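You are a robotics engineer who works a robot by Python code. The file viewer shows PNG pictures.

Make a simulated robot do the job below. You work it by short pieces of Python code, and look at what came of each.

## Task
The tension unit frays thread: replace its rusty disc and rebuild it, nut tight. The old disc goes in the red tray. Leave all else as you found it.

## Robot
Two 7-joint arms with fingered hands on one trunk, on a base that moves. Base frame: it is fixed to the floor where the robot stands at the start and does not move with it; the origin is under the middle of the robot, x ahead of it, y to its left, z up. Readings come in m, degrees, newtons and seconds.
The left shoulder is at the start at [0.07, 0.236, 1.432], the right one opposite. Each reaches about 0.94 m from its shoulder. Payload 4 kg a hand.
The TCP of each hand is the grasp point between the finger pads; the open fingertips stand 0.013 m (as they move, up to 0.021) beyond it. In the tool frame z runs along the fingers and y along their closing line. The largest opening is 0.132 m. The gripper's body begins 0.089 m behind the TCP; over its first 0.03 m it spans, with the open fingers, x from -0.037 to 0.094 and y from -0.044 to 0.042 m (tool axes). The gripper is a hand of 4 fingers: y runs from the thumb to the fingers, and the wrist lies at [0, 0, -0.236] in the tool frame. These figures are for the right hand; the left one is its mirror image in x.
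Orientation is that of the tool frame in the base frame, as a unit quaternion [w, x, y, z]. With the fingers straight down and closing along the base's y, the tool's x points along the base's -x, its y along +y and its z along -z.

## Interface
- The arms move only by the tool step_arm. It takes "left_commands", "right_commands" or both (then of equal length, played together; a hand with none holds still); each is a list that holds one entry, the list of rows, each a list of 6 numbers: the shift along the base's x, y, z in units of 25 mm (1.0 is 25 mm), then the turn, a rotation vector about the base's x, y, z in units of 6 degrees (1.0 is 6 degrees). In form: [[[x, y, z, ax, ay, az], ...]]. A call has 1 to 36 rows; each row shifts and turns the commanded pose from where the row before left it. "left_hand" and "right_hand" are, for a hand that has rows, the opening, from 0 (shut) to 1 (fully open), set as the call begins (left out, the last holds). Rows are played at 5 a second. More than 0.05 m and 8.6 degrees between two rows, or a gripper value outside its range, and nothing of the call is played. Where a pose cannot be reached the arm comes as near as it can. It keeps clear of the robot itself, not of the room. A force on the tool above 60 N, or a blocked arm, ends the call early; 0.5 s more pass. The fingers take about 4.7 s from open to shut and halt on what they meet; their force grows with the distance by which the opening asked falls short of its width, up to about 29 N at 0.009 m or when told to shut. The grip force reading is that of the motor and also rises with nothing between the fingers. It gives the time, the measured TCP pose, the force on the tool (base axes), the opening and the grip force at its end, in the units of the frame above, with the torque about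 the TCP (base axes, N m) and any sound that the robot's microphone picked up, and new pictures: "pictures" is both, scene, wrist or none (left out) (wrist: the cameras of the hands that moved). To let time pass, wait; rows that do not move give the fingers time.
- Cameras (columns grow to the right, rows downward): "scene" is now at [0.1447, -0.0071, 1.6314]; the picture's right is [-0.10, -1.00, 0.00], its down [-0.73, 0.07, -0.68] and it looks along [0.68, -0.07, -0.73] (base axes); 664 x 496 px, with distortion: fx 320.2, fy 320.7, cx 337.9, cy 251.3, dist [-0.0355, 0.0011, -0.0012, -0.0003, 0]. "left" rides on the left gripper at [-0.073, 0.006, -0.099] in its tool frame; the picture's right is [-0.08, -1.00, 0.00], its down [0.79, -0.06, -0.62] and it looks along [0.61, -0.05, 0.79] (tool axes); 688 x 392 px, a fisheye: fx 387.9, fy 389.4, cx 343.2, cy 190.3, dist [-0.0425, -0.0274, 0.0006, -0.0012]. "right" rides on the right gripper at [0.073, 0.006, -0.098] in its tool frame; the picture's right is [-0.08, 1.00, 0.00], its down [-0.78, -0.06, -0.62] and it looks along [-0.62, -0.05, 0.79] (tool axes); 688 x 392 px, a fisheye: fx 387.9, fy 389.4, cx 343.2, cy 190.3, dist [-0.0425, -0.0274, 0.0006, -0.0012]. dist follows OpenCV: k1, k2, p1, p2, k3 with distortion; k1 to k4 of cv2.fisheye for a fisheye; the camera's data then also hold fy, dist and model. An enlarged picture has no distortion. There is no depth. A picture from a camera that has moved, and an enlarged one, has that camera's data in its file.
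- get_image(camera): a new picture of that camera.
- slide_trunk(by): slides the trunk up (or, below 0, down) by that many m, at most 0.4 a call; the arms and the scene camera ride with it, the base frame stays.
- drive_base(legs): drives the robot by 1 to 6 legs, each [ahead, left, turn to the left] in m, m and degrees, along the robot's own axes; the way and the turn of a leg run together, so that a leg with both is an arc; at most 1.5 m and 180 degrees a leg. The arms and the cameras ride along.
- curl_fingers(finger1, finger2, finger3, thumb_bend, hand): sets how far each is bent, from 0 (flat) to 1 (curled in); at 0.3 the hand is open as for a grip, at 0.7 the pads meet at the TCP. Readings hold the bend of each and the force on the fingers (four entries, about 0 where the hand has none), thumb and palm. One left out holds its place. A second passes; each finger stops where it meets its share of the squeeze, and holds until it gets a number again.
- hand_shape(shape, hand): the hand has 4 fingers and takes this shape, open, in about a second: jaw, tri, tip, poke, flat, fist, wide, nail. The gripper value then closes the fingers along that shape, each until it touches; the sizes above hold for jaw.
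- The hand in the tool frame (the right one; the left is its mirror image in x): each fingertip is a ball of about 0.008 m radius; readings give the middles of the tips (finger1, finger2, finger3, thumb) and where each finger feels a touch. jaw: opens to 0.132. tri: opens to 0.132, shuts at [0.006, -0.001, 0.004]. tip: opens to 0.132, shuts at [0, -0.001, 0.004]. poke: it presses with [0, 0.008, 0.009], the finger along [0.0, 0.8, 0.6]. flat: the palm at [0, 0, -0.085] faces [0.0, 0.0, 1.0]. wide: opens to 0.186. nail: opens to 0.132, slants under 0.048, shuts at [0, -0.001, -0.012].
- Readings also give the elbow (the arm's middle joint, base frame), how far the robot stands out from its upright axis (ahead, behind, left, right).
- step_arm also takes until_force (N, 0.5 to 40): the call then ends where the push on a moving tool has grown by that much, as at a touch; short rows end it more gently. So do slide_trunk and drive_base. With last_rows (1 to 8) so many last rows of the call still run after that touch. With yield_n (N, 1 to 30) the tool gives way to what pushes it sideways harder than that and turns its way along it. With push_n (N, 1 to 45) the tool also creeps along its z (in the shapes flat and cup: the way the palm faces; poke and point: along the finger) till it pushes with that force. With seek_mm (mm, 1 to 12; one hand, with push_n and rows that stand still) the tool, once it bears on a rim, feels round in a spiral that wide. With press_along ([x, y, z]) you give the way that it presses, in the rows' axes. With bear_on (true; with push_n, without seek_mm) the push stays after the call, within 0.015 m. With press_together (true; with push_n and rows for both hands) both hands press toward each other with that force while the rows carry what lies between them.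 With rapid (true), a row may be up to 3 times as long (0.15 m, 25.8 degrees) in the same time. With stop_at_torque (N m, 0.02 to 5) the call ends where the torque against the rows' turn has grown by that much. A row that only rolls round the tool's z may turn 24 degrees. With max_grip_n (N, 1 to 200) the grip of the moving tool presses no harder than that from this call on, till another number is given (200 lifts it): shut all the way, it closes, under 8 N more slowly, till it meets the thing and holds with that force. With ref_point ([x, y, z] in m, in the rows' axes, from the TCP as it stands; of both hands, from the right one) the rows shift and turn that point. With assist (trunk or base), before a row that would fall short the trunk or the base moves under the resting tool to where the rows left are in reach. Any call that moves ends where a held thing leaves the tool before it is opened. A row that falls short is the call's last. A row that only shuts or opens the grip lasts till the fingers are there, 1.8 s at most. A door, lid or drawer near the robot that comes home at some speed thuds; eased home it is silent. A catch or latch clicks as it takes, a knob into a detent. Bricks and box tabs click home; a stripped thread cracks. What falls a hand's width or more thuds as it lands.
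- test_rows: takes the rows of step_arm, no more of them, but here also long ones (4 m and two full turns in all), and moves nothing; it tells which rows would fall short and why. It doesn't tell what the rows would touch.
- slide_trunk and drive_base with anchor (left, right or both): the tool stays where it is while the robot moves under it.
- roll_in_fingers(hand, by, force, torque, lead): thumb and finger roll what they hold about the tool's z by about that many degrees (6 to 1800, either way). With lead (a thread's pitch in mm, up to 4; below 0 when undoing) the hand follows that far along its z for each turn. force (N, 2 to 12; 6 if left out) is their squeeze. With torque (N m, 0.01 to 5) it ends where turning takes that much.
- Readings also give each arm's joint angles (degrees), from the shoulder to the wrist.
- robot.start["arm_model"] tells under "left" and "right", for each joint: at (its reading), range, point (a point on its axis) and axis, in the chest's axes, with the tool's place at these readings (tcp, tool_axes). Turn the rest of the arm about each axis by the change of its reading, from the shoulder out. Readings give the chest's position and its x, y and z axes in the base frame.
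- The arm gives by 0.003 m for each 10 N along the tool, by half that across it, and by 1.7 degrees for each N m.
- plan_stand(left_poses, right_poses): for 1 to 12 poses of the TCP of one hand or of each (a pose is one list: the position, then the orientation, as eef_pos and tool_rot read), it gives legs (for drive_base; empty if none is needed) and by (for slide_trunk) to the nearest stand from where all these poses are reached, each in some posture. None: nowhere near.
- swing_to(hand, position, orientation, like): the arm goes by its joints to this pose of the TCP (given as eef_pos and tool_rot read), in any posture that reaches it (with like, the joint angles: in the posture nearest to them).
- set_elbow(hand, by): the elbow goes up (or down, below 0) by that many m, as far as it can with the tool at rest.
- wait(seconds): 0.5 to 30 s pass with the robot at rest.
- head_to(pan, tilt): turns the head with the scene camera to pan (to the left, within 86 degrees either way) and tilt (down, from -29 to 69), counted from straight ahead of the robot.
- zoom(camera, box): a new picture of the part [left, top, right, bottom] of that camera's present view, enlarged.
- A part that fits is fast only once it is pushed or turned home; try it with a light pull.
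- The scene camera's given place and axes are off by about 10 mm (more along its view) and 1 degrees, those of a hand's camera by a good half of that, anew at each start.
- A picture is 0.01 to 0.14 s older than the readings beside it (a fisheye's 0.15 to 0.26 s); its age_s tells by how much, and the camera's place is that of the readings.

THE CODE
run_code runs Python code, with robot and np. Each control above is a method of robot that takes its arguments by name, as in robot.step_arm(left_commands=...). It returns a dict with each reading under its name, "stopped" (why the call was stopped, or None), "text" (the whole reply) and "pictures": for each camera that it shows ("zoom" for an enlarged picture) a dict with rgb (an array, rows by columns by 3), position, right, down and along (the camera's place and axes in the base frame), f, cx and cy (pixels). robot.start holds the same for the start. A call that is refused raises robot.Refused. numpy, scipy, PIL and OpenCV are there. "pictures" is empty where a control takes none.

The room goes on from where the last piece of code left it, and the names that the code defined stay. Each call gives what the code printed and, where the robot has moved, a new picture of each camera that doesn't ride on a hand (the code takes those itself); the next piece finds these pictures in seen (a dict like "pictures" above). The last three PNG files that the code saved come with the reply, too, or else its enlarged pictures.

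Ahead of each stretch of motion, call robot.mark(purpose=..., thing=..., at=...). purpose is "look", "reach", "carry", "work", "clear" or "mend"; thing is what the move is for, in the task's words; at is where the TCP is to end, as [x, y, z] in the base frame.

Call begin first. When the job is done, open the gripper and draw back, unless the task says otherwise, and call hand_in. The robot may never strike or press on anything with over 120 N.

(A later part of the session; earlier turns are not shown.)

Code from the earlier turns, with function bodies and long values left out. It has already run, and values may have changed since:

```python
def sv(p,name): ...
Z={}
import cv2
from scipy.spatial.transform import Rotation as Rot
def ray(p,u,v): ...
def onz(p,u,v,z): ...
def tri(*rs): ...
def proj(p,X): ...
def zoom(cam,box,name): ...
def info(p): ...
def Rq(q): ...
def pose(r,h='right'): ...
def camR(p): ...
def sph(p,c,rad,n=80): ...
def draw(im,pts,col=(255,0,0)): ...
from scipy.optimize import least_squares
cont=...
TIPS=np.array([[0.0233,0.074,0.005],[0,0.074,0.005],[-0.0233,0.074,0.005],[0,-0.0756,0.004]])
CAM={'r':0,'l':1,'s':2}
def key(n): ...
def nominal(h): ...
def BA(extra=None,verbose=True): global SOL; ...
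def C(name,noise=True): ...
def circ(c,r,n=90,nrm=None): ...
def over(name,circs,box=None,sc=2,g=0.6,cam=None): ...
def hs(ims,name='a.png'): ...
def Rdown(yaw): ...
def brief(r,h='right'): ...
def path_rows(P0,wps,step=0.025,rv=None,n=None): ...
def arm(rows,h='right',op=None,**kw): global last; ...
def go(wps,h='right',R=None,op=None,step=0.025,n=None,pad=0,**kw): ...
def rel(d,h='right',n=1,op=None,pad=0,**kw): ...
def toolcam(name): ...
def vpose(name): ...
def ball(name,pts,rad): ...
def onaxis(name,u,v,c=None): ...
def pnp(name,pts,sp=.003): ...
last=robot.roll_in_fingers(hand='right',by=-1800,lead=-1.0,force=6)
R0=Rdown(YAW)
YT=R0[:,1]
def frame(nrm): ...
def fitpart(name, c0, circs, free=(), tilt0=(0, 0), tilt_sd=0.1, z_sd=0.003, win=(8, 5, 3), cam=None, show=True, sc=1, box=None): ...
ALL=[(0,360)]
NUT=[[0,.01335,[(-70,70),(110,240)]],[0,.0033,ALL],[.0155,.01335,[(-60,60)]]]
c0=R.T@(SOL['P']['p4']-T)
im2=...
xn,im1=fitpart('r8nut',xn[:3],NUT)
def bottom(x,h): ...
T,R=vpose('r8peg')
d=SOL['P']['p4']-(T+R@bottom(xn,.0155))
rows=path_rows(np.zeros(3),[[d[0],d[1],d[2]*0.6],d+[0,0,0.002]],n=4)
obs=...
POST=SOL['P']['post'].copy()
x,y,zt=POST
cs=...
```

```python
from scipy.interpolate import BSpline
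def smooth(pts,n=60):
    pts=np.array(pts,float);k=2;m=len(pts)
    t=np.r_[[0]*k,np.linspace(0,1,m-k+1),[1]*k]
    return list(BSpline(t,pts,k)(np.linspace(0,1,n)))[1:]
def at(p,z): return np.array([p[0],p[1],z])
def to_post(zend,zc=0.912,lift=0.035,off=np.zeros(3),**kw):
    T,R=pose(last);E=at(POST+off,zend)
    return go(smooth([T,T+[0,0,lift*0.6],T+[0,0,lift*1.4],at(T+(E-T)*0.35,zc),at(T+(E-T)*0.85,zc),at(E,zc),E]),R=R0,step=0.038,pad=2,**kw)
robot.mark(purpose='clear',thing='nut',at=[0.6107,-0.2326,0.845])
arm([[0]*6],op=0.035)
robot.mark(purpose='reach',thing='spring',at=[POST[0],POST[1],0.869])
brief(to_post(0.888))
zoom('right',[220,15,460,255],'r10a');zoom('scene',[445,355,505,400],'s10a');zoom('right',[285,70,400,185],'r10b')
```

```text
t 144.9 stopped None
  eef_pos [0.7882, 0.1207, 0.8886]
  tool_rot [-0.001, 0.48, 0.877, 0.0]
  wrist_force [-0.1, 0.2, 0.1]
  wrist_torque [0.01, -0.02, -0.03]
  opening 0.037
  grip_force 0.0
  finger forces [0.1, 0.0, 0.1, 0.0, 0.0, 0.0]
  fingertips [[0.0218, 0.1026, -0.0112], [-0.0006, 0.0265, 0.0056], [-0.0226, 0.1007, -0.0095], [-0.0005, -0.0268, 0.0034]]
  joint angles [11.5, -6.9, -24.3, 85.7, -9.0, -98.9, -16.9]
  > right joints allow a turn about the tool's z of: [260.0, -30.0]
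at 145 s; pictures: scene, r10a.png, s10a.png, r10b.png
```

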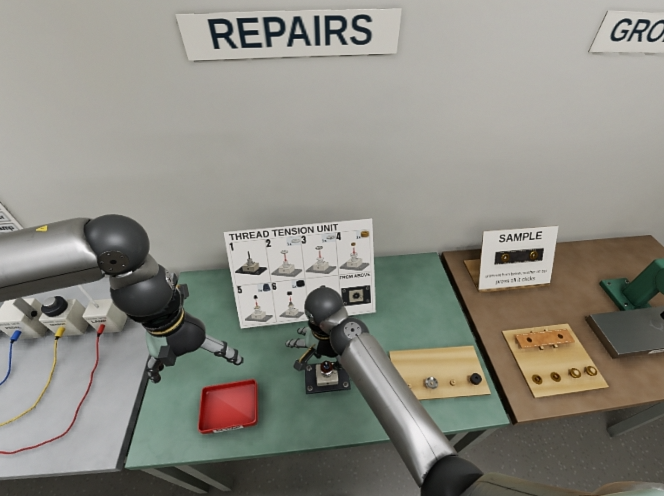

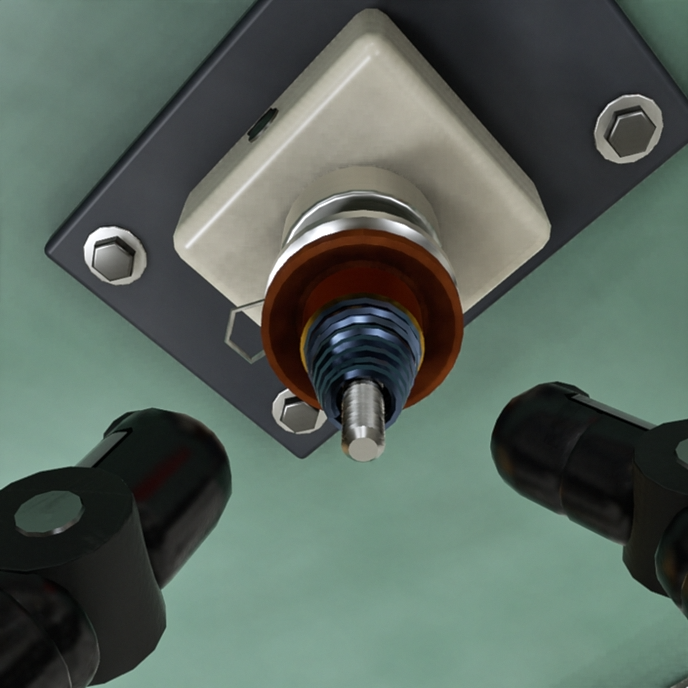

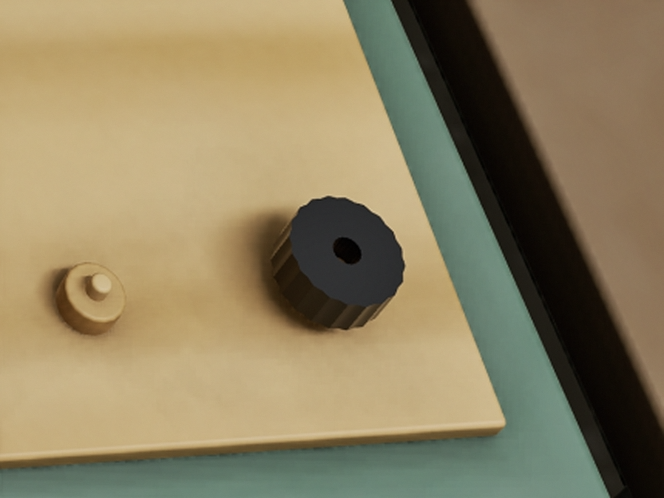

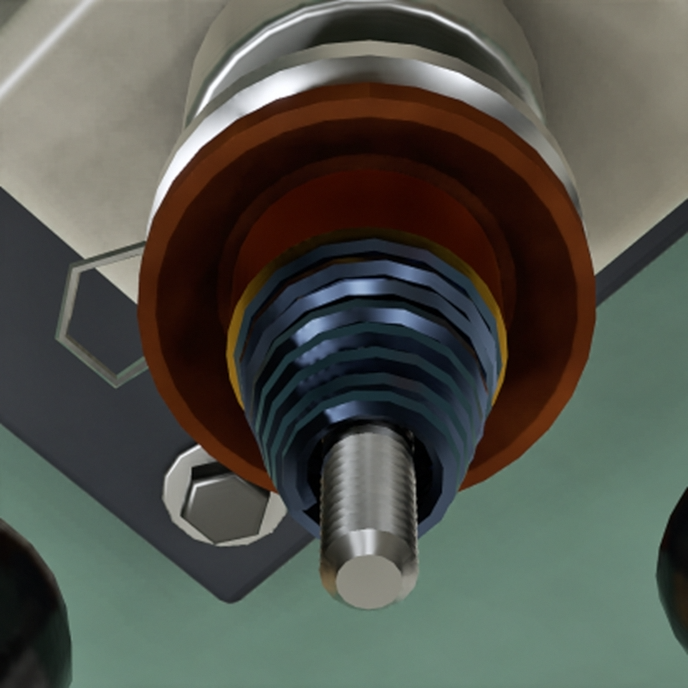

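```python
cs_=list(BA.__code__.co_consts)
import types
def BA(extra=None,verbose=True,sp=.0007):
    global SOL
    names=sorted({o[0] for o in obs}); keys=sorted({key(o[1]) for o in obs})
    nom={'r':nominal('right'),'l':nominal('left')}
    X0=[SOL['P'][n] if n in SOL['P'] else tri(*[ray(C(o[1]),o[2],o[3]) for o in obs if o[0]==n])[0] for n in names]
    x0=np.r_[SOL['m'].ravel(),0.008,0.0095,np.zeros(6),np.ravel(X0),np.zeros(6*len(keys))]
    def unpack(x):
        return x[:18].reshape(3,6),x[18:20],x[20:26],dict(zip(names,x[26:26+3*len(names)].reshape(-1,3))),dict(zip(keys,x[26+3*len(names):].reshape(-1,6)))
    ro=lambda v:cv2.Rodrigues(np.array(v,float))[0]
    def res(x,show=False):
        m,rad,od,P,N=unpack(x);out=[];cc={}
        for n,pic,u,v in obs:
            p=Z[pic];k=key(pic)
            if k not in cc:
                c=m[CAM[pic[0]]];Rc=camR(p)
                o=p['position']+Rc@c[:3]+N[k][:3];Rc=ro(N[k][3:])@Rc@ro(c[3:])
                if k[1:]=='0':
                    Ro=ro(od[3:]);o=Ro@o+od[:3];Rc=Ro@Rc
                cc[k]=o,Rc
            o,Rc=cc[k]
            d=Rc.T@(P[n]-o);e=np.array([p['cx']+p['f']*d[0]/d[2]-u,p['cy']+p['f']*d[1]/d[2]-v]);out+=list(e/0.7)
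            if show and np.abs(e).max()>1.5: print(n,pic,e)
        for (pic,i),pts in cont.items():
            p=Z[pic];c=m[CAM[pic[0]]];o,Rc=nom[pic[0]];o=o+Rc@c[:3];Rc=Rc@ro(c[3:])
            tip=TIPS[i]*[1 if pic[0]=='r' else -1,1,1];q=np.array(pts,float)
            d=np.c_[(q[:,0]-p['cx'])/p['f'],(q[:,1]-p['cy'])/p['f'],np.ones(len(q))]@Rc.T;d/=np.linalg.norm(d,axis=1)[:,None]
            out+=list((np.linalg.norm(np.cross(tip-o,d),axis=1)-rad[int(i==3)])/0.0005)
        out+=list((m/np.array([[.005]*3+[.008]*3]*2+[[.01]*3+[.015]*3])).ravel())
        out+=list((rad-[0.008,0.009])/0.001)+list(od/[.005,.005,.0005,.001,.001,.008])
        for k in keys: out+=list(N[k]/np.array([sp]*3+[.0015]*3))
        zb=[P[n][2] for n in ['bNR','bFR','bFL','bNL']];out+=list((zb-np.mean(zb))/0.0001)
        zb=[P[n][2] for n in ['p1','p2','p3','p4']];out+=list((zb-np.mean(zb))/0.0002)
        for q in ['nut','post']: out+=list((np.mean([P[n] for n in ['bNR','bFR','bFL','bNL']],0)-P[q])[:2]/0.0002)
        return np.array(out)
    s=least_squares(res,x0,x_scale=0.001);res(s.x,True)
    m,rad,od,P,N=unpack(s.x);sd=np.sqrt(np.diag(np.linalg.inv(s.jac.T@s.jac)));ms,_,_,Ps,_=unpack(sd)
    SOL=dict(m=m,P=P,N=N,nom=nom)
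    if verbose:
        print('cost',s.cost,len(s.fun)-len(s.x));print(m)
        for n in names: print(n,P[n],Ps[n])
obs=[o for o in obs if o[:2]!=('p1','r0board')]
obs+=[('bNR','r10a',111.5,261),('bFR','r10a',298,417),('bFL','r10a',632.5,132),('post','r10a',363,449.5),('post','r10b',369,582),('bFR','r10b',224.5,508.5)]
BA();POST=SOL['P']['post'].copy()
T,R=vpose('r10a');print(T,R.T@(POST-T))
c0=R.T@(at(POST,0.849)-T)
xd,im1=fitpart('r10b',c0,[[0,.0165,[(85,140),(220,275)]],[0.002,.0165,[(-70,70)]]],free=[(0,1),(1,1)],tilt_sd=1e-4,z_sd=1e-5)
x,y,zt=POST
cs=[([x,y,zt],0.002),([x,y,zt-0.012],0.0056),([x,y,zt-0.0275],0.0098),([x,y,zt-.034],0.0165),([x,y,zt-.036],0.0165),([x,y,zt-.037],0.0098),([x,y,zt-.0435],0.0165)]
hs([im1,over('r10b',cs,sc=1.5)])
```

```text
p1 r1board [0.123 1.684]
bNR l8unit [1.871  0.2265]
cost 56.95774073896742 182
[[ 0.0004  0.0009 -0.0085 -0.0093 -0.0087  0.009 ]
 [-0.0008 -0.0007  0.013  -0.0008  0.0102  0.0003]
 [ 0.0017 -0.0093 -0.0171  0.0041  0.0013  0.0011]]
bFL [0.8295 0.1598 0.7939] [0.0005 0.0004 0.0007]
bFR [0.8001 0.069  0.7939] [0.0004 0.0004 0.0007]
bNL [0.7766 0.1771 0.7939] [0.0004 0.0004 0.0007]
bNR [0.7472 0.0863 0.7938] [0.0004 0.0004 0.0007]
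c1 [ 0.6532 -0.0194  0.7878] [0.0005 0.0006 0.0009]
c3 [ 0.5663 -0.2517  0.7888] [0.0007 0.0009 0.0009]
nut [0.7883 0.1231 0.8867] [0.0004 0.0004 0.0006]
p1 [ 0.6732 -0.0635  0.8051] [0.0005 0.0005 0.0007]
p2 [ 0.6522 -0.1195  0.8051] [0.0005 0.0006 0.0008]
p3 [ 0.6311 -0.1754  0.805 ] [0.0006 0.0007 0.0008]
p4 [ 0.6105 -0.2316  0.805 ] [0.0006 0.0008 0.0008]
post [0.7885 0.123  0.8834] [0.0004 0.0004 0.0006]
[0.7886 0.1208 0.8871] [0.0019 0.001  0.0037]
r10b c mm [ 1.18  0.96 38.09] tilt deg [-0. -0.] free [16.52 16.5 ] med px 0.52
at 145 s; pictures: a.png
```

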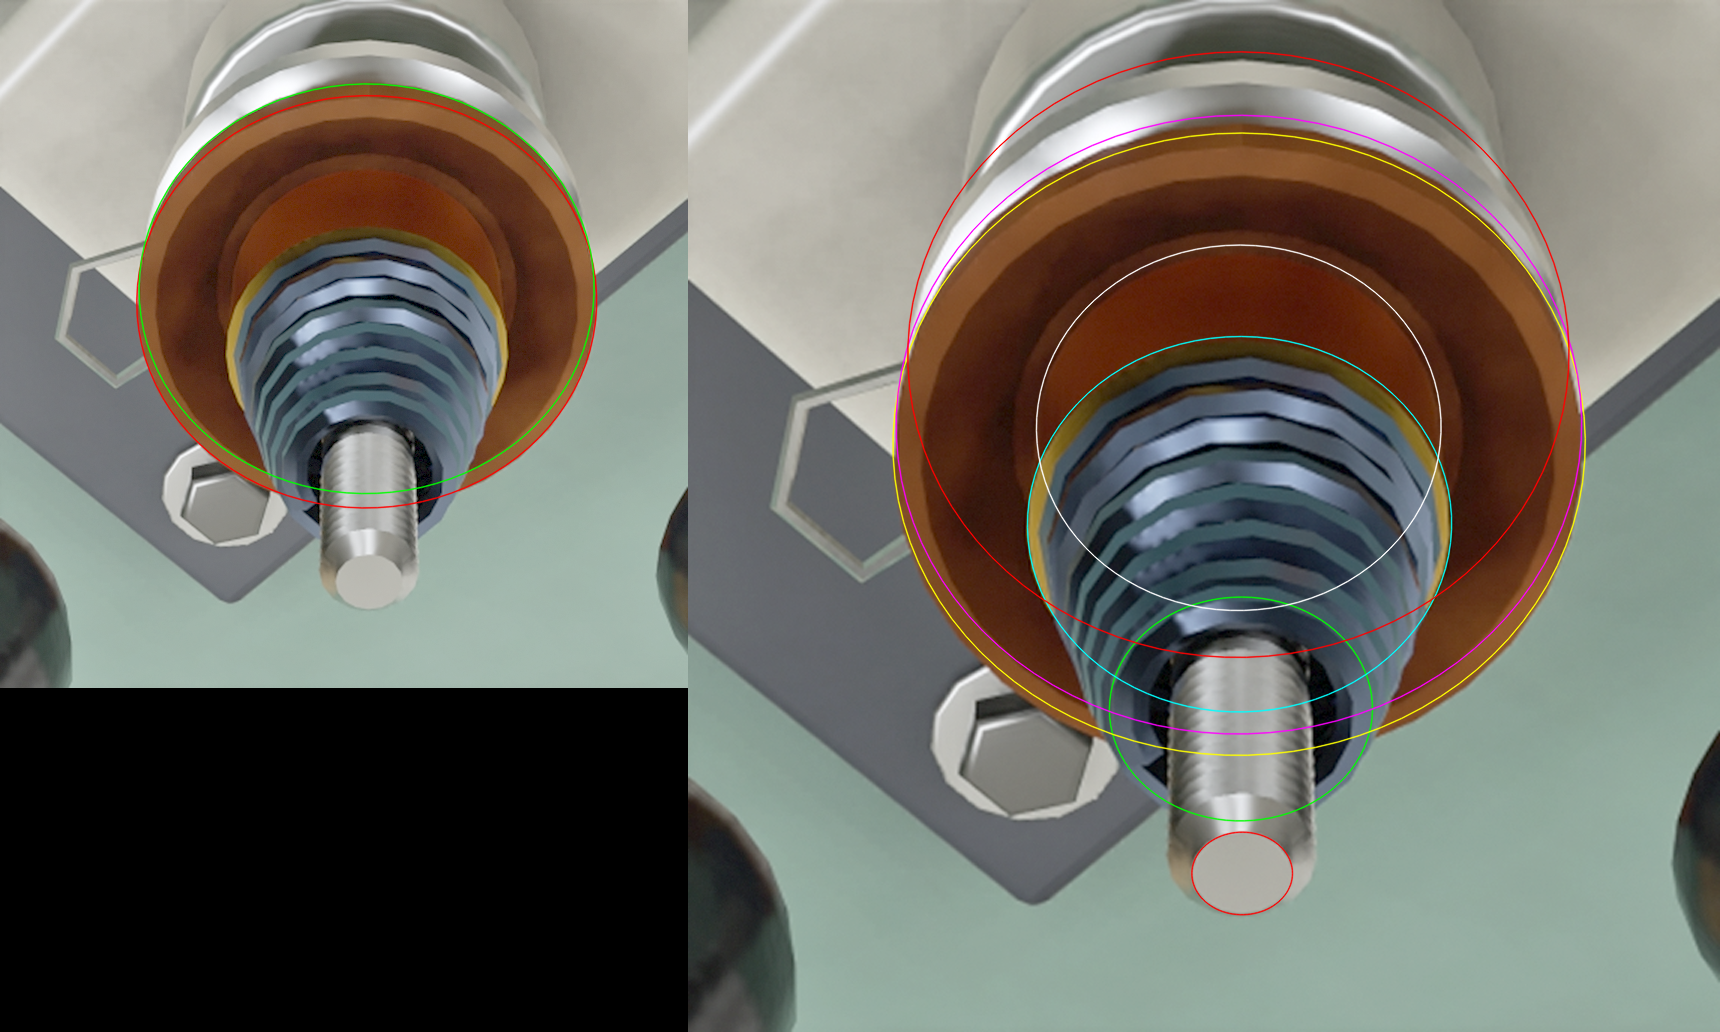

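```python
d=at(POST,POST[2]-0.0145)-T;print(d)
arm(path_rows(np.zeros(3),[[d[0],d[1],d[2]*0.6],d],n=3),op=0.026)
brief(arm([[0]*6]*2,op=0,max_grip_n=6))
zoom('right',[220,15,460,255],'r11a');zoom('right',[270,110,410,250],'r11b');zoom('left',[540,0,655,50],'l11')
```

```text
[-0.0002  0.0022 -0.0182]
t 147.7 stopped None
  eef_pos [0.7897, 0.1244, 0.8705]
  tool_rot [-0.001, 0.48, 0.877, -0.001]
  wrist_force [0.2, 0.0, 1.1]
  wrist_torque [-0.04, 0.0, 0.04]
  opening 0.0125
  grip_force 5.9
  finger forces [0.0, 5.0, 0.0, 0.0, 4.7, 0.1]
  fingertips [[0.0228, 0.0895, -0.0017], [0.0007, 0.013, 0.0051], [-0.0232, 0.089, -0.0006], [0.0001, -0.0154, 0.0023]]
  joint angles [11.5, -6.5, -25.0, 83.0, -8.8, -96.2, -16.4]
  > right_touch: [-, [-0.0003, 0.0082, 0.0054], -, [0.0, -0.008, 0.0061]]
  > right joints allow a turn about the tool's z of: [130.0, -50.0]
at 148 s; pictures: scene, r11a.png, r11b.png, l11.png
```

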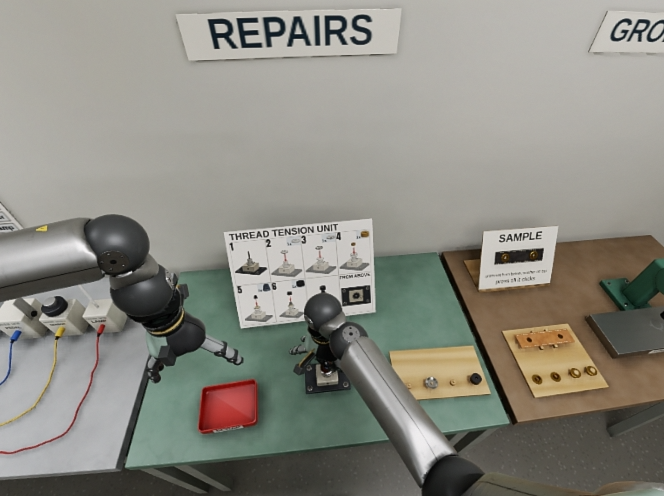

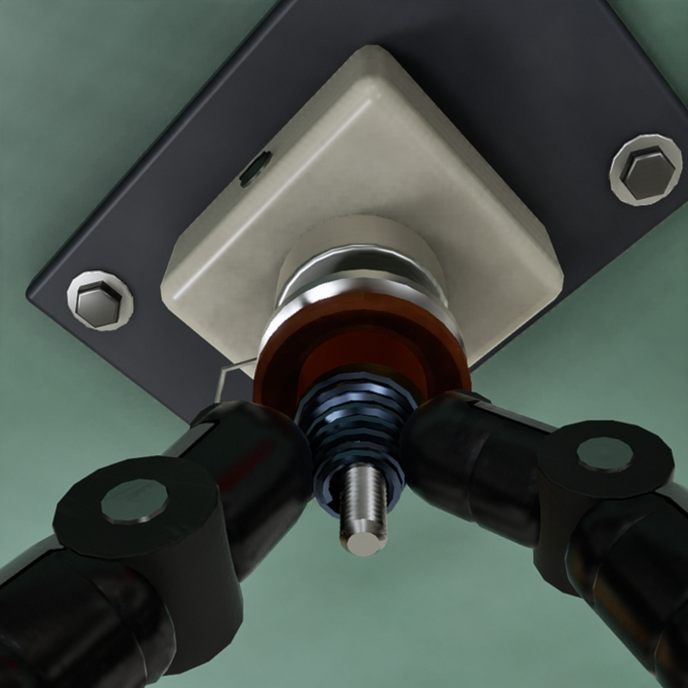

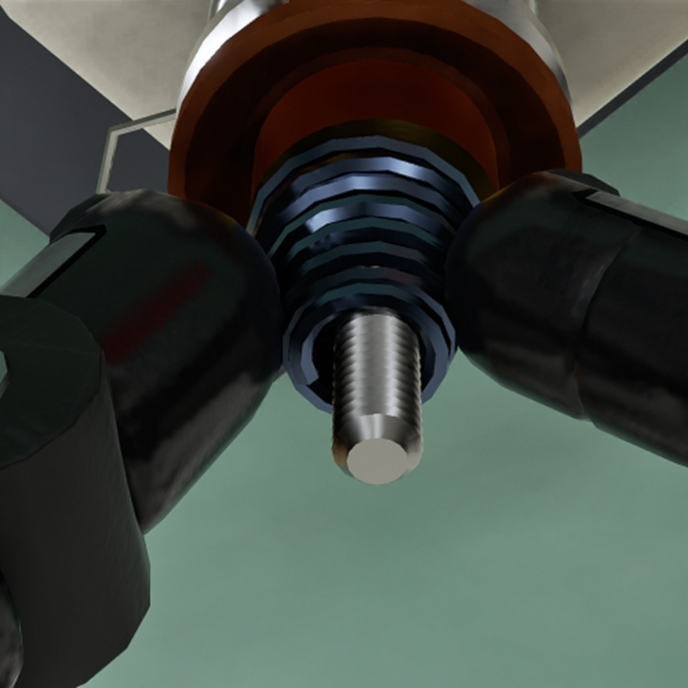

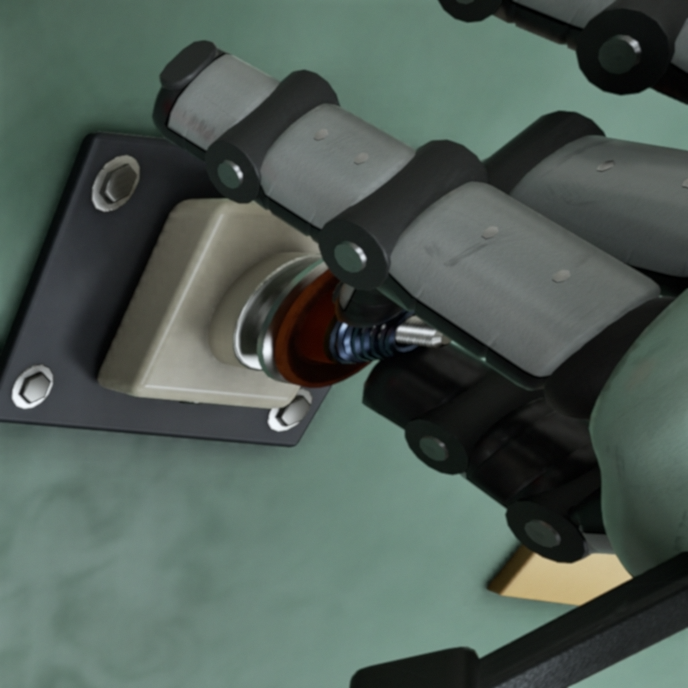

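```python
T,R=pnp('r11a',dict(bNR=(97,307),bFL=(651,175),post=(363,544)));print(R.T@(POST-T))
def to_peg(P,zend,lift,h='right'):
    T,R=pose(last)
    k=int(np.ceil((lift-0.006)/0.007))
    rows=[[0,0,0.08,0,0,0],[0,0,0.16,0,0,0]]+[[0,0,(lift-0.006)/k/0.025,0,0,0]]*k
    T1=T+[0,0,lift];E=at(P,zend);zc=max(T1[2]+0.012,0.912)
    rows+=path_rows(T1,smooth([T1,at(T1,zc),at(T1+(E-T1)*0.45,zc),at(E,zend+0.015),E]),step=0.038,rv=Rot.from_matrix(R0@R.T).as_rotvec())+[[0]*6]*2
    return arm(rows)
P3=SOL['P']['p3']
robot.mark(purpose='carry',thing='spring',at=[P3[0],P3[1],0.811])
brief(to_peg(P3,0.844,0.031))
zoom('right',[220,15,460,255],'r12a');zoom('right',[280,85,405,210],'r12b');zoom('scene',[425,355,485,400],'s12a')
```

```text
pnp [-0.0003 -0.0006 -0.0005  0.0005  0.0013  0.0009] res [ 0.4 -0.1 -0.7 -0.7  0.2  0.5]
TCP [0.7876 0.1228 0.87  ] tilt [0.0392 0.1522 0.0159]
[-0.0003  0.0008 -0.0135]
t 149.2 stopped stopped in row 7 (right hand): the held thing left the tool; the commanded pose is now the measured one
  eef_pos [0.7876, 0.123, 0.9008]
  tool_rot [0.0, 0.481, 0.877, 0.0]
  wrist_force [0.4, -1.0, -0.3]
  wrist_torque [-0.02, 0.01, -0.03]
  opening 0.0069
  grip_force 0.1
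  finger forces [0.0, 0.0, 0.1, 0.0, 0.0, 0.0]
  fingertips [[0.023, 0.0879, -0.001], [0.0002, 0.0047, 0.003], [-0.023, 0.0811, 0.0023], [-0.0002, -0.01, 0.002]]
  joint angles [11.2, -7.1, -24.3, 88.0, -9.1, -101.1, -16.9]
  > right joints allow a turn about the tool's z of: [250.0, -10.0]
  > stopped in row 7 (right hand): the held thing left the tool; the commanded pose is now the measured one
at 149 s; pictures: scene, r12a.png, r12b.png, s12a.png
```

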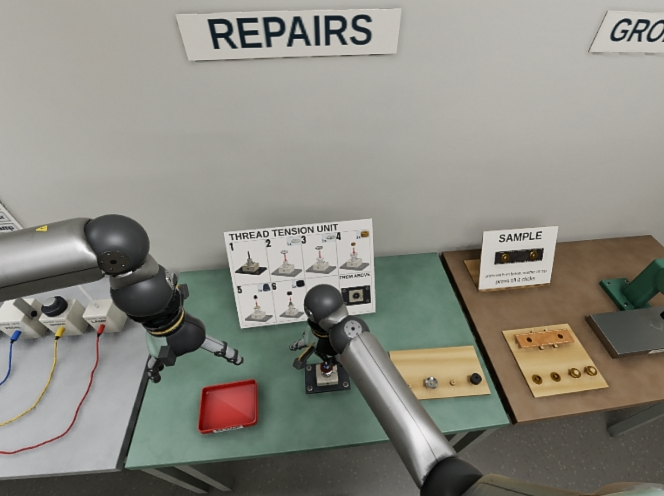

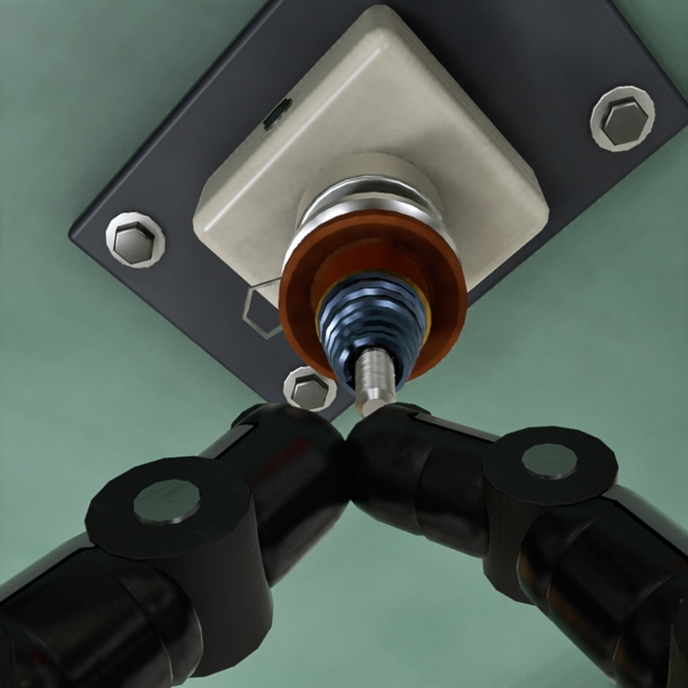

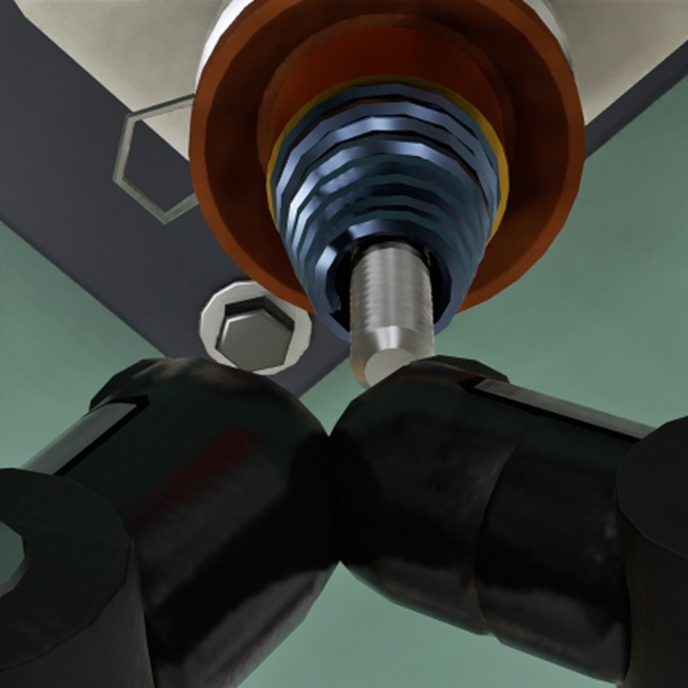

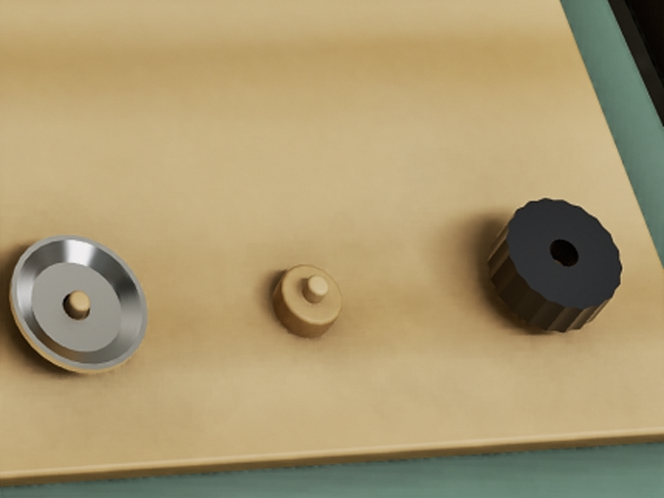

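```python
robot.mark(purpose='mend',thing='spring',at=[POST[0],POST[1],0.866])
Rflat=R0.copy()
def lean(deg): return Rflat@Rot.from_euler('x',-deg,degrees=True).as_matrix()
R0=lean(5)
T,R=vpose('r12a');T=T+SOL['N']['r11'][:3];print(T)
d=at(POST,0.8662)-0.0003*YT-T;print(d)
rows=[[0]*6]+path_rows(np.zeros(3),[[d[0],d[1],d[2]*0.5],d],n=6,rv=Rot.from_matrix(R0@R.T).as_rotvec())+[[0]*6]*2
brief(arm(rows,op=0.025))
zoom('right',[220,15,460,255],'r13a');
```

```text
[0.7865 0.1228 0.9006]
[ 0.0017  0.0001 -0.0344]
t 151.8 stopped None
  eef_pos [0.7874, 0.1226, 0.8669]
  tool_rot [0.019, 0.479, 0.877, 0.039]
  wrist_force [-0.4, -0.2, 0.4]
  wrist_torque [-0.01, -0.03, -0.02]
  opening 0.0241
  grip_force 0.0
  finger forces [0.0, 0.1, 0.1, 0.0, 0.0, 0.1]
  fingertips [[0.0224, 0.1026, -0.0123], [0.0001, 0.0195, 0.0049], [-0.0237, 0.1019, -0.0122], [0.0001, -0.0227, 0.0036]]
  joint angles [7.9, -6.3, -22.3, 86.6, -9.8, -91.8, -18.3]
  > right joints allow a turn about the tool's z of: [110.0, -220.0]
at 152 s; pictures: scene, r13a.png
```

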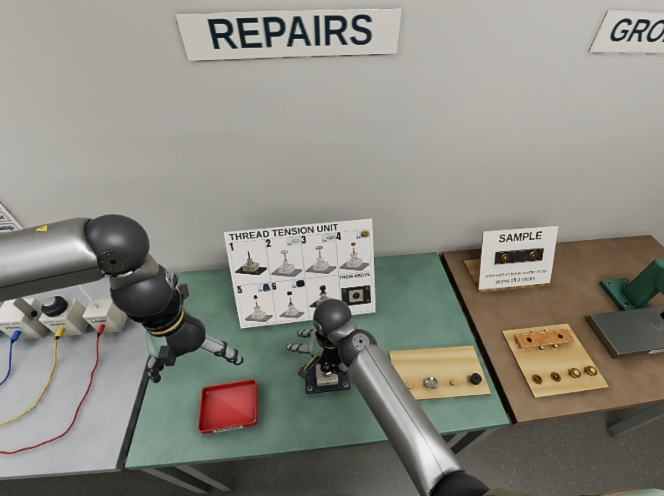

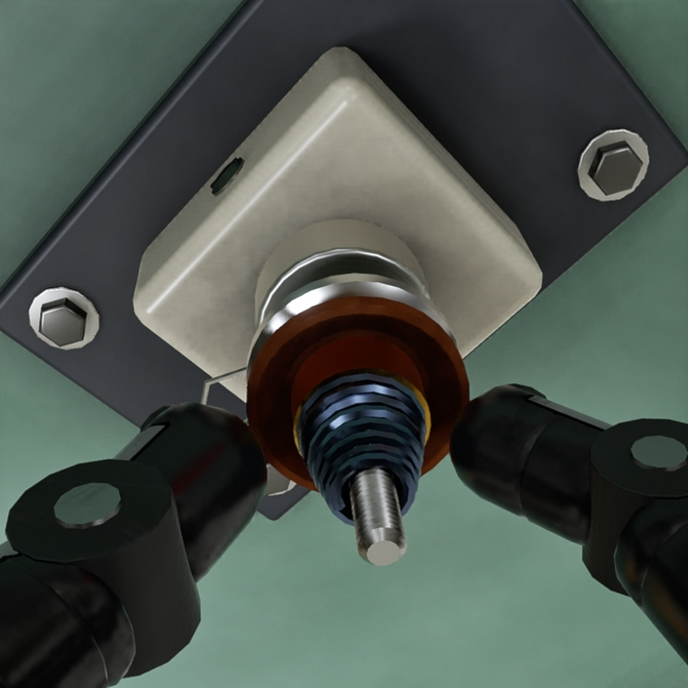

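```python
T,R=pnp('r13a',dict(bNR=(61,325),bFL=(619.5,169.5),post=(383,552.5)));print(R.T@(at(POST,0.862)-T))
```

```text
pnp [-0.0005 -0.0022  0.0005  0.0009  0.0016  0.0001] res [ 0.4 -0.7 -0.9 -0.5  0.3  0.8]
TCP [0.7873 0.1214 0.8667] tilt [ 0.1267  0.1432 -0.0264]
[0.0008 0.0014 0.0048]
at 152 s; pictures: none, as the robot has not moved
```

```python
d=R@np.array([0.0008,0.0012,0.0008])
brief(arm([list(d/0.025)+[0,0,0]]+[[0]*6]*5,op=0,max_grip_n=6))
zoom('right',[220,15,460,255],'r14a');zoom('right',[270,110,410,250],'r14b');zoom('left',[540,0,655,50],'l14')
```

```text
t 153.5 stopped None
  eef_pos [0.7888, 0.1245, 0.8639]
  tool_rot [0.019, 0.479, 0.877, 0.039]
  wrist_force [0.0, -1.2, -0.1]
  wrist_torque [0.02, -0.02, -0.01]
  opening 0.013
  grip_force 5.8
  finger forces [0.1, 5.2, 0.0, 0.1, 5.7, 0.0]
  fingertips [[0.0231, 0.0875, -0.0005], [-0.0007, 0.0139, 0.005], [-0.0233, 0.0894, -0.0016], [-0.0003, -0.0163, 0.004]]
  joint angles [8.1, -6.4, -22.5, 86.1, -9.7, -91.6, -18.2]
  > right_touch: [-, [-0.0013, 0.0089, 0.005], -, [0.0009, -0.0085, 0.0052]]
  > right joints allow a turn about the tool's z of: [100.0, -220.0]
at 153 s; pictures: scene, r14a.png, r14b.png, l14.png
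```

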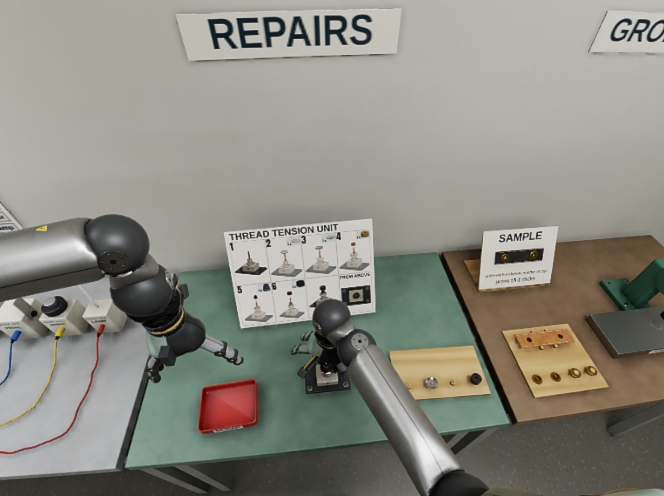

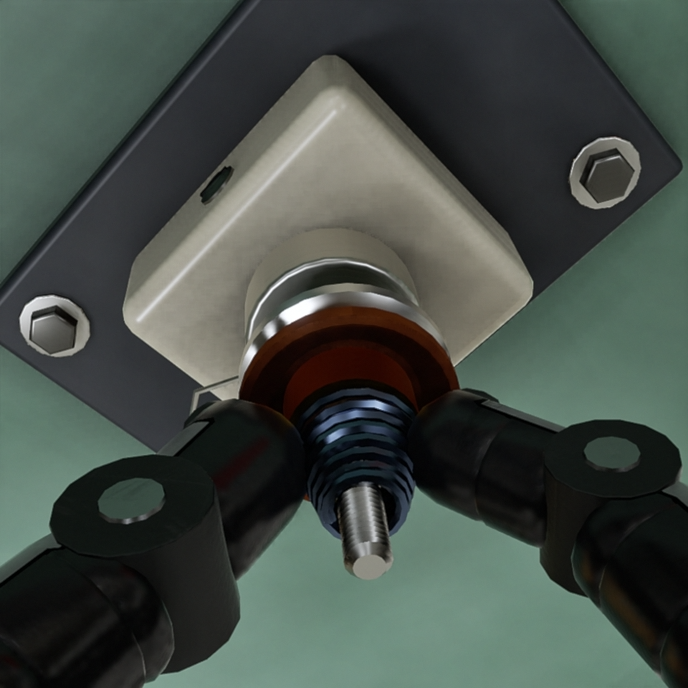

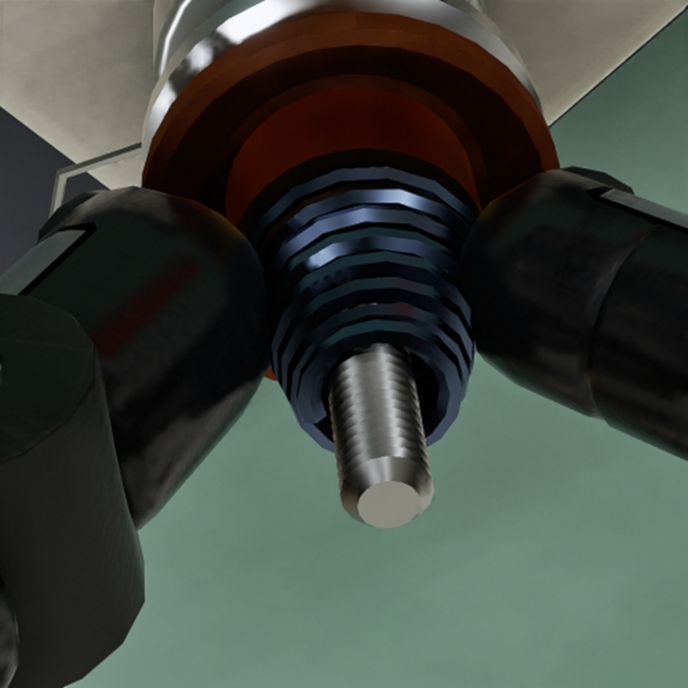

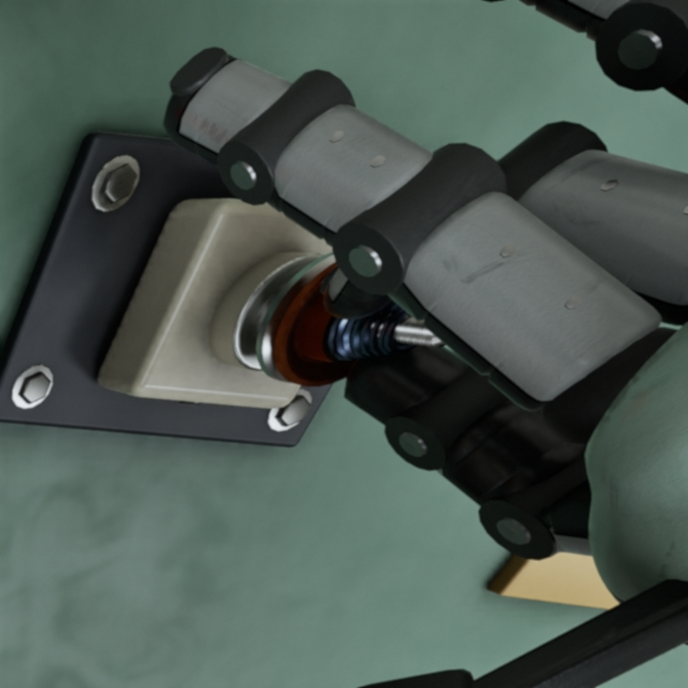

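```python
robot.mark(purpose='carry',thing='spring',at=[P3[0],P3[1],0.807])
brief(rel([0,0,0.014],n=7))
zoom('right',[220,15,460,255],'r15a');zoom('right',[270,110,410,250],'r15b');zoom('left',[540,0,655,50],'l15')
```

```text
t 155.3 stopped None
  eef_pos [0.789, 0.1243, 0.88]
  tool_rot [0.019, 0.479, 0.877, 0.039]
  wrist_force [0.0, -1.0, -0.4]
  wrist_torque [-0.05, 0.01, 0.01]
  opening 0.0139
  grip_force 6.2
  finger forces [0.0, 5.6, 0.1, 0.0, 5.6, 0.1]
  fingertips [[0.023, 0.0775, 0.0039], [-0.0007, 0.0139, 0.005], [-0.0227, 0.0781, 0.0027], [0.0005, -0.0156, 0.0032]]
  joint angles [8.0, -6.8, -22.2, 88.4, -9.8, -94.0, -18.3]
  > right_touch: [-, [-0.0007, 0.0085, 0.0048], -, [0.0008, -0.0085, 0.0053]]
  > right joints allow a turn about the tool's z of: [140.0, -60.0]
at 155 s; pictures: scene, r15a.png, r15b.png, l15.png
```

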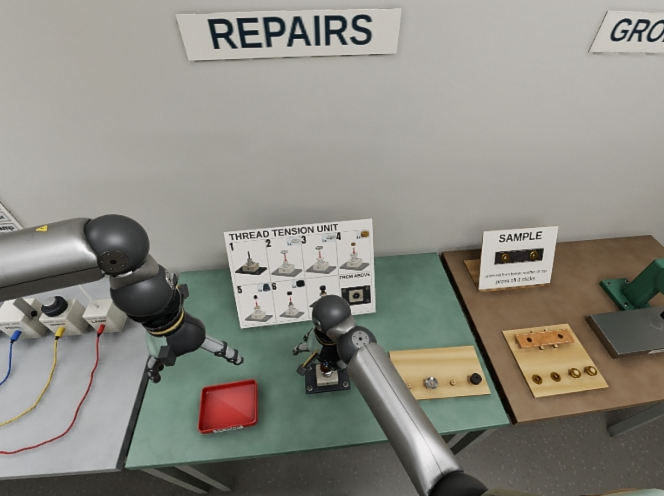

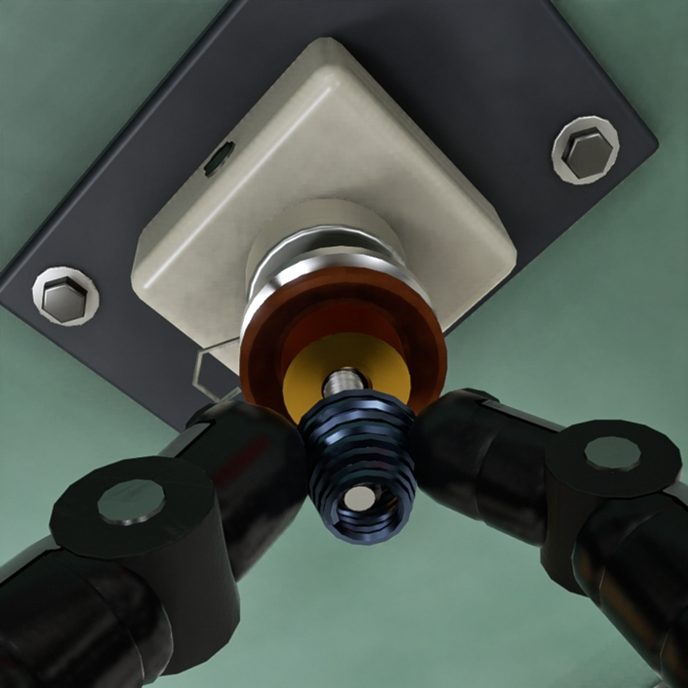

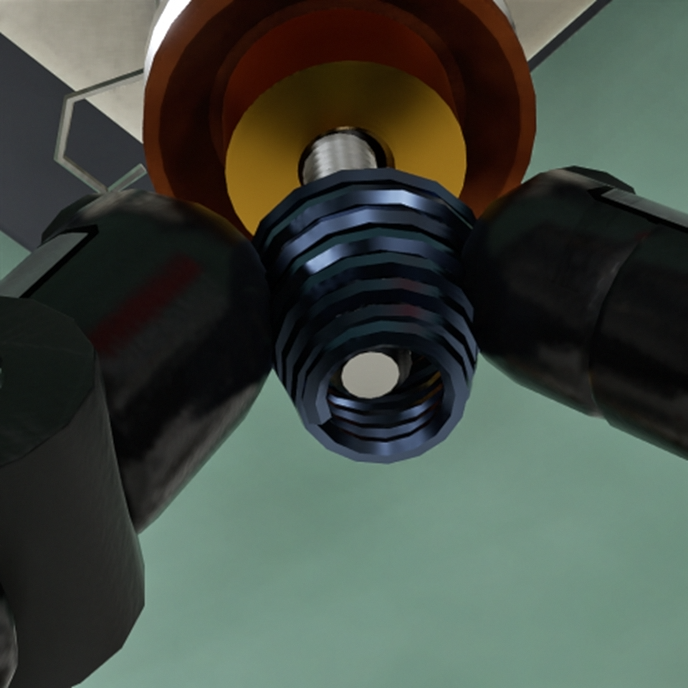

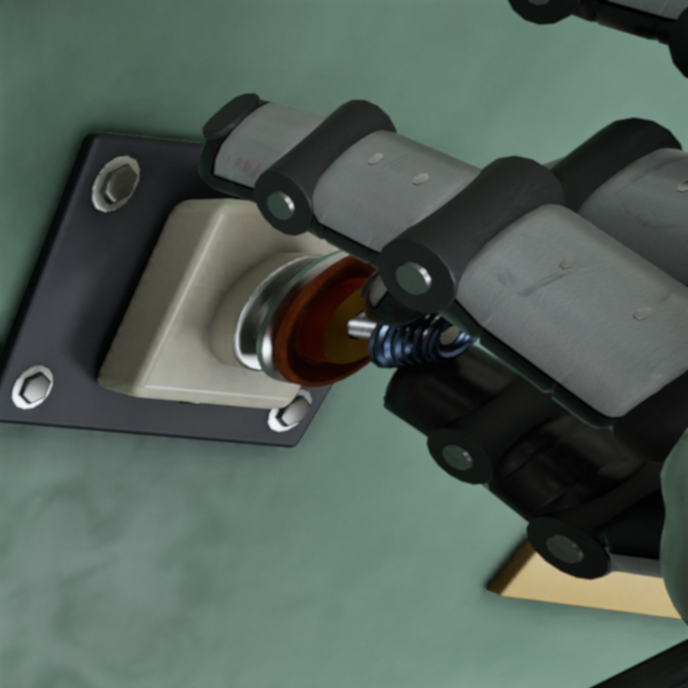

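```python
T,R=pnp('r14a',dict(bNR=(51,332.5),bFL=(610.5,178.5),post=(369.5,567)));SPR_B=R.T@(at(POST,POST[2]-0.0272)-T);print(SPR_B)
T,R=pnp('r15a',dict(bNR=(63,302),bFL=(590,154.5),post=(359.5,498.5)));print(R.T@(POST-T))
def to_peg(P,zend,lift,h='right'):
    T,R=pose(last)
    k=int(np.ceil(lift/0.004))
    rows=[[0,0,lift/k/0.025,0,0,0]]*k
    T1=T+[0,0,lift];E=at(P,zend);zc=max(T1[2]+0.012,0.912)
    rows+=path_rows(T1,smooth([T1,at(T1,zc),at(T1+(E-T1)*0.45,zc),at(E,zend+0.015),E]),step=0.038)+[[0]*6]*2
    return arm(rows)
brief(to_peg(P3,0.840,0.017))
zoom('right',[220,15,460,255],'r16a');zoom('right',[270,110,410,250],'r16b');zoom('scene',[425,355,485,400],'s16a')
```

```text
pnp [-0.0007 -0.0014  0.0005  0.0007  0.0006  0.0017] res [ 0.7  0.2 -0.5 -1.  -0.1  0.5]
TCP [0.7885 0.1231 0.8653] tilt [ 0.2091  0.1506 -0.008 ]
[-0.0001 -0.0009  0.009 ]
pnp [-0.0002 -0.0012 -0.0011 -0.0008  0.0011  0.0003] res [-0.2  0.2 -0.4 -0.1  0.4 -0. ]
TCP [0.7883 0.1232 0.8792] tilt [0.2278 0.1264 0.0112]
[-0.0003  0.0004 -0.0042]
t 159.3 stopped None
  eef_pos [0.6285, -0.1757, 0.8401]
  tool_rot [0.019, 0.479, 0.877, 0.039]
  wrist_force [-0.1, 1.1, -0.1]
  wrist_torque [0.03, -0.03, -0.02]
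  opening 0.0139
  grip_force 6.0
  finger forces [0.0, 5.6, 0.1, 0.0, 5.6, 0.0]
  fingertips [[0.023, 0.0775, 0.0039], [-0.0007, 0.0139, 0.005], [-0.0227, 0.0781, 0.0027], [0.0005, -0.0156, 0.0032]]
  joint angles [-0.1, -7.2, 30.7, 97.1, -20.1, -92.9, -61.9]
  > right_touch: [-, [-0.0006, 0.0088, 0.0051], -, [0.001, -0.0094, 0.0054]]
  > right joints allow a turn about the tool's z of: [310.0, -160.0]
at 159 s; pictures: scene, r16a.png, r16b.png, s16a.png
```

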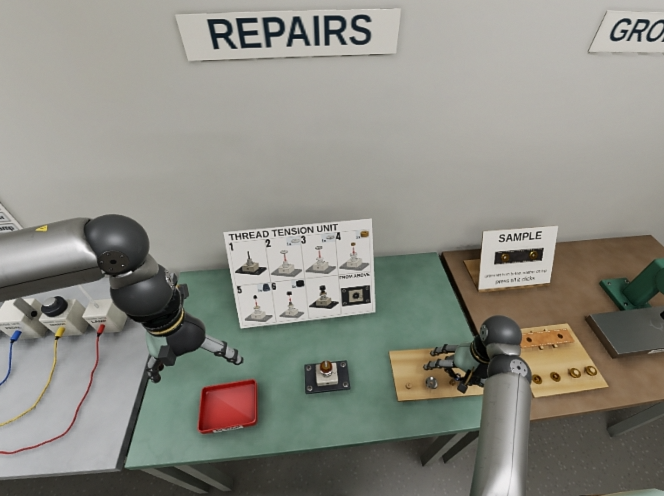

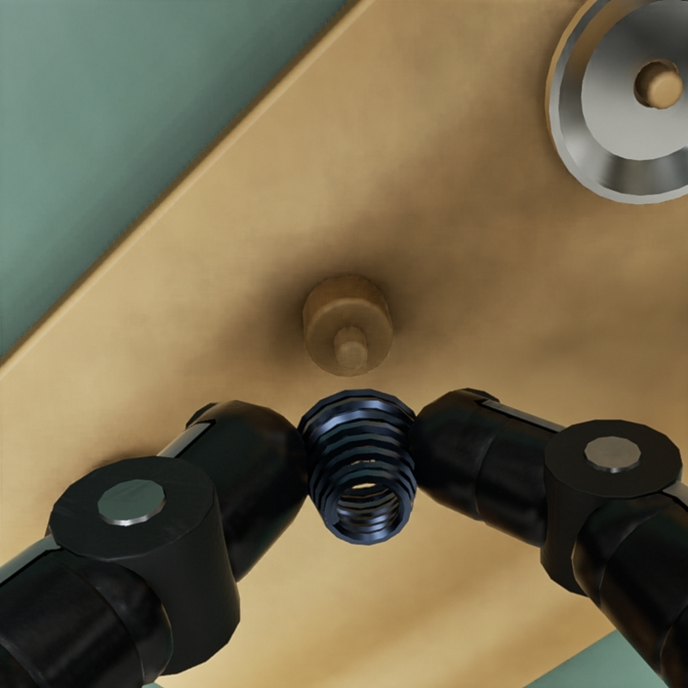

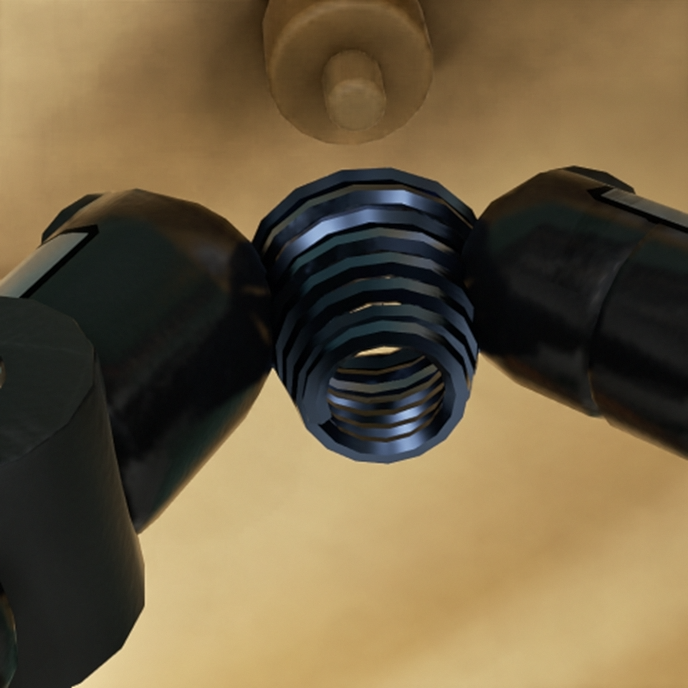

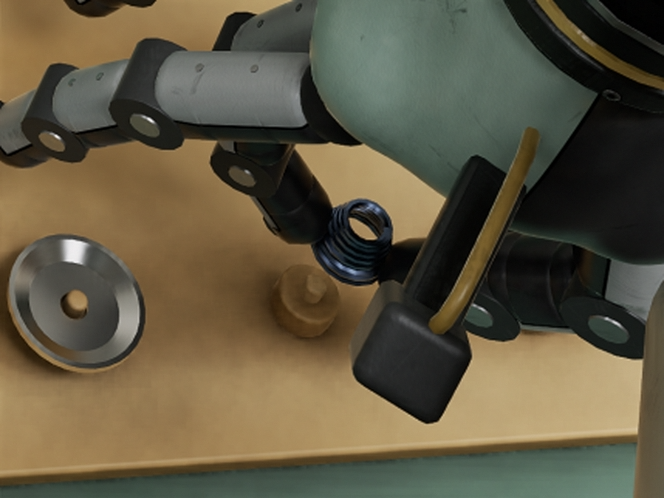

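```python
def conv(a,b,uv): 
    pa,pb=Z[a],Z[b];return ((uv[0]-pa['cx'])/pa['f']*pb['f']+pb['cx'],(uv[1]-pa['cy'])/pa['f']*pb['f']+pb['cy'])
print(conv('r16b','r16a',(356.5,104)))
T,R=pnp('r16a',dict(p3=conv('r16b','r16a',(356.5,104)),p2=(666,91)))
SPR_B=np.array([-0.0003,-0.0005,0.009])
d=SOL['P']['p3']-(T+R@SPR_B);print(d)
top=T+R@onz(toolcam('r16b'),385,396,SPR_B[2]-0.0155);print('top',top,'bottom',T+R@SPR_B)
s=C('s16a');print(onz(s,368,222,top[2])-onz(s,313,289,SOL['P']['p3'][2]),top-SOL['P']['p3'])
```

```text
(352.0498030327559, 354.952161243322)
pnp [-0.0007 -0.0005  0.0002  0.0002 -0.0001 -0.0006] res [-0.3 -0.3  0.2  0.3]
TCP [ 0.6284 -0.1753  0.8407] tilt [0.2161 0.0278 0.0707]
[ 0.0023 -0.     -0.0267]
top [ 0.6292 -0.1752  0.8473] bottom [ 0.6288 -0.1754  0.8317]
[-0.0012 -0.0012  0.0423] [-0.0019  0.0002  0.0423]
at 159 s; pictures: none, as the robot has not moved
```

```python
def lower(d,ins,n=4,f=2.5,gap=0.002):
    arm(path_rows(np.zeros(3),[[d[0],d[1],d[2]*0.6],d+[0,0,gap]],n=n))
    return rel([0,0,-(gap+ins)],n=int(np.ceil((gap+ins)/0.0018)),until_force=f,pad=1)
brief(lower(d+[0,0.0002,0],0.0075))
zoom('right',[220,15,460,255],'r17a');zoom('scene',[425,355,485,400],'s17a')
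```

```text
t 161.7 stopped stopped in row 3 (right hand): the force on the tool changed by as much as was asked; the commanded pose now lies on the row's line, as far along as the tool got
  eef_pos [0.6336, -0.1759, 0.8133]
  tool_rot [0.019, 0.479, 0.877, 0.039]
  wrist_force [0.0, -0.4, 0.1]
  wrist_torque [0.04, 0.02, -0.02]
  opening 0.014
  grip_force 5.7
  finger forces [0.0, 5.5, 0.0, 0.0, 6.3, 0.1]
  fingertips [[0.023, 0.0775, 0.0039], [-0.0007, 0.0139, 0.005], [-0.0227, 0.0781, 0.0027], [0.0005, -0.0156, 0.0032]]
  joint angles [-0.3, -5.3, 28.8, 92.0, -19.4, -88.3, -60.5]
  > right_touch: [-, [-0.0015, 0.0091, 0.0058], -, [0.001, -0.0096, 0.0055]]
  > right joints allow a turn about the tool's z of: [210.0, -210.0]
  > stopped in row 3 (right hand): the force on the tool changed by as much as was asked; the commanded pose now lies on the row's line, as far along as the tool got
at 162 s; pictures: scene, r17a.png, s17a.png
```

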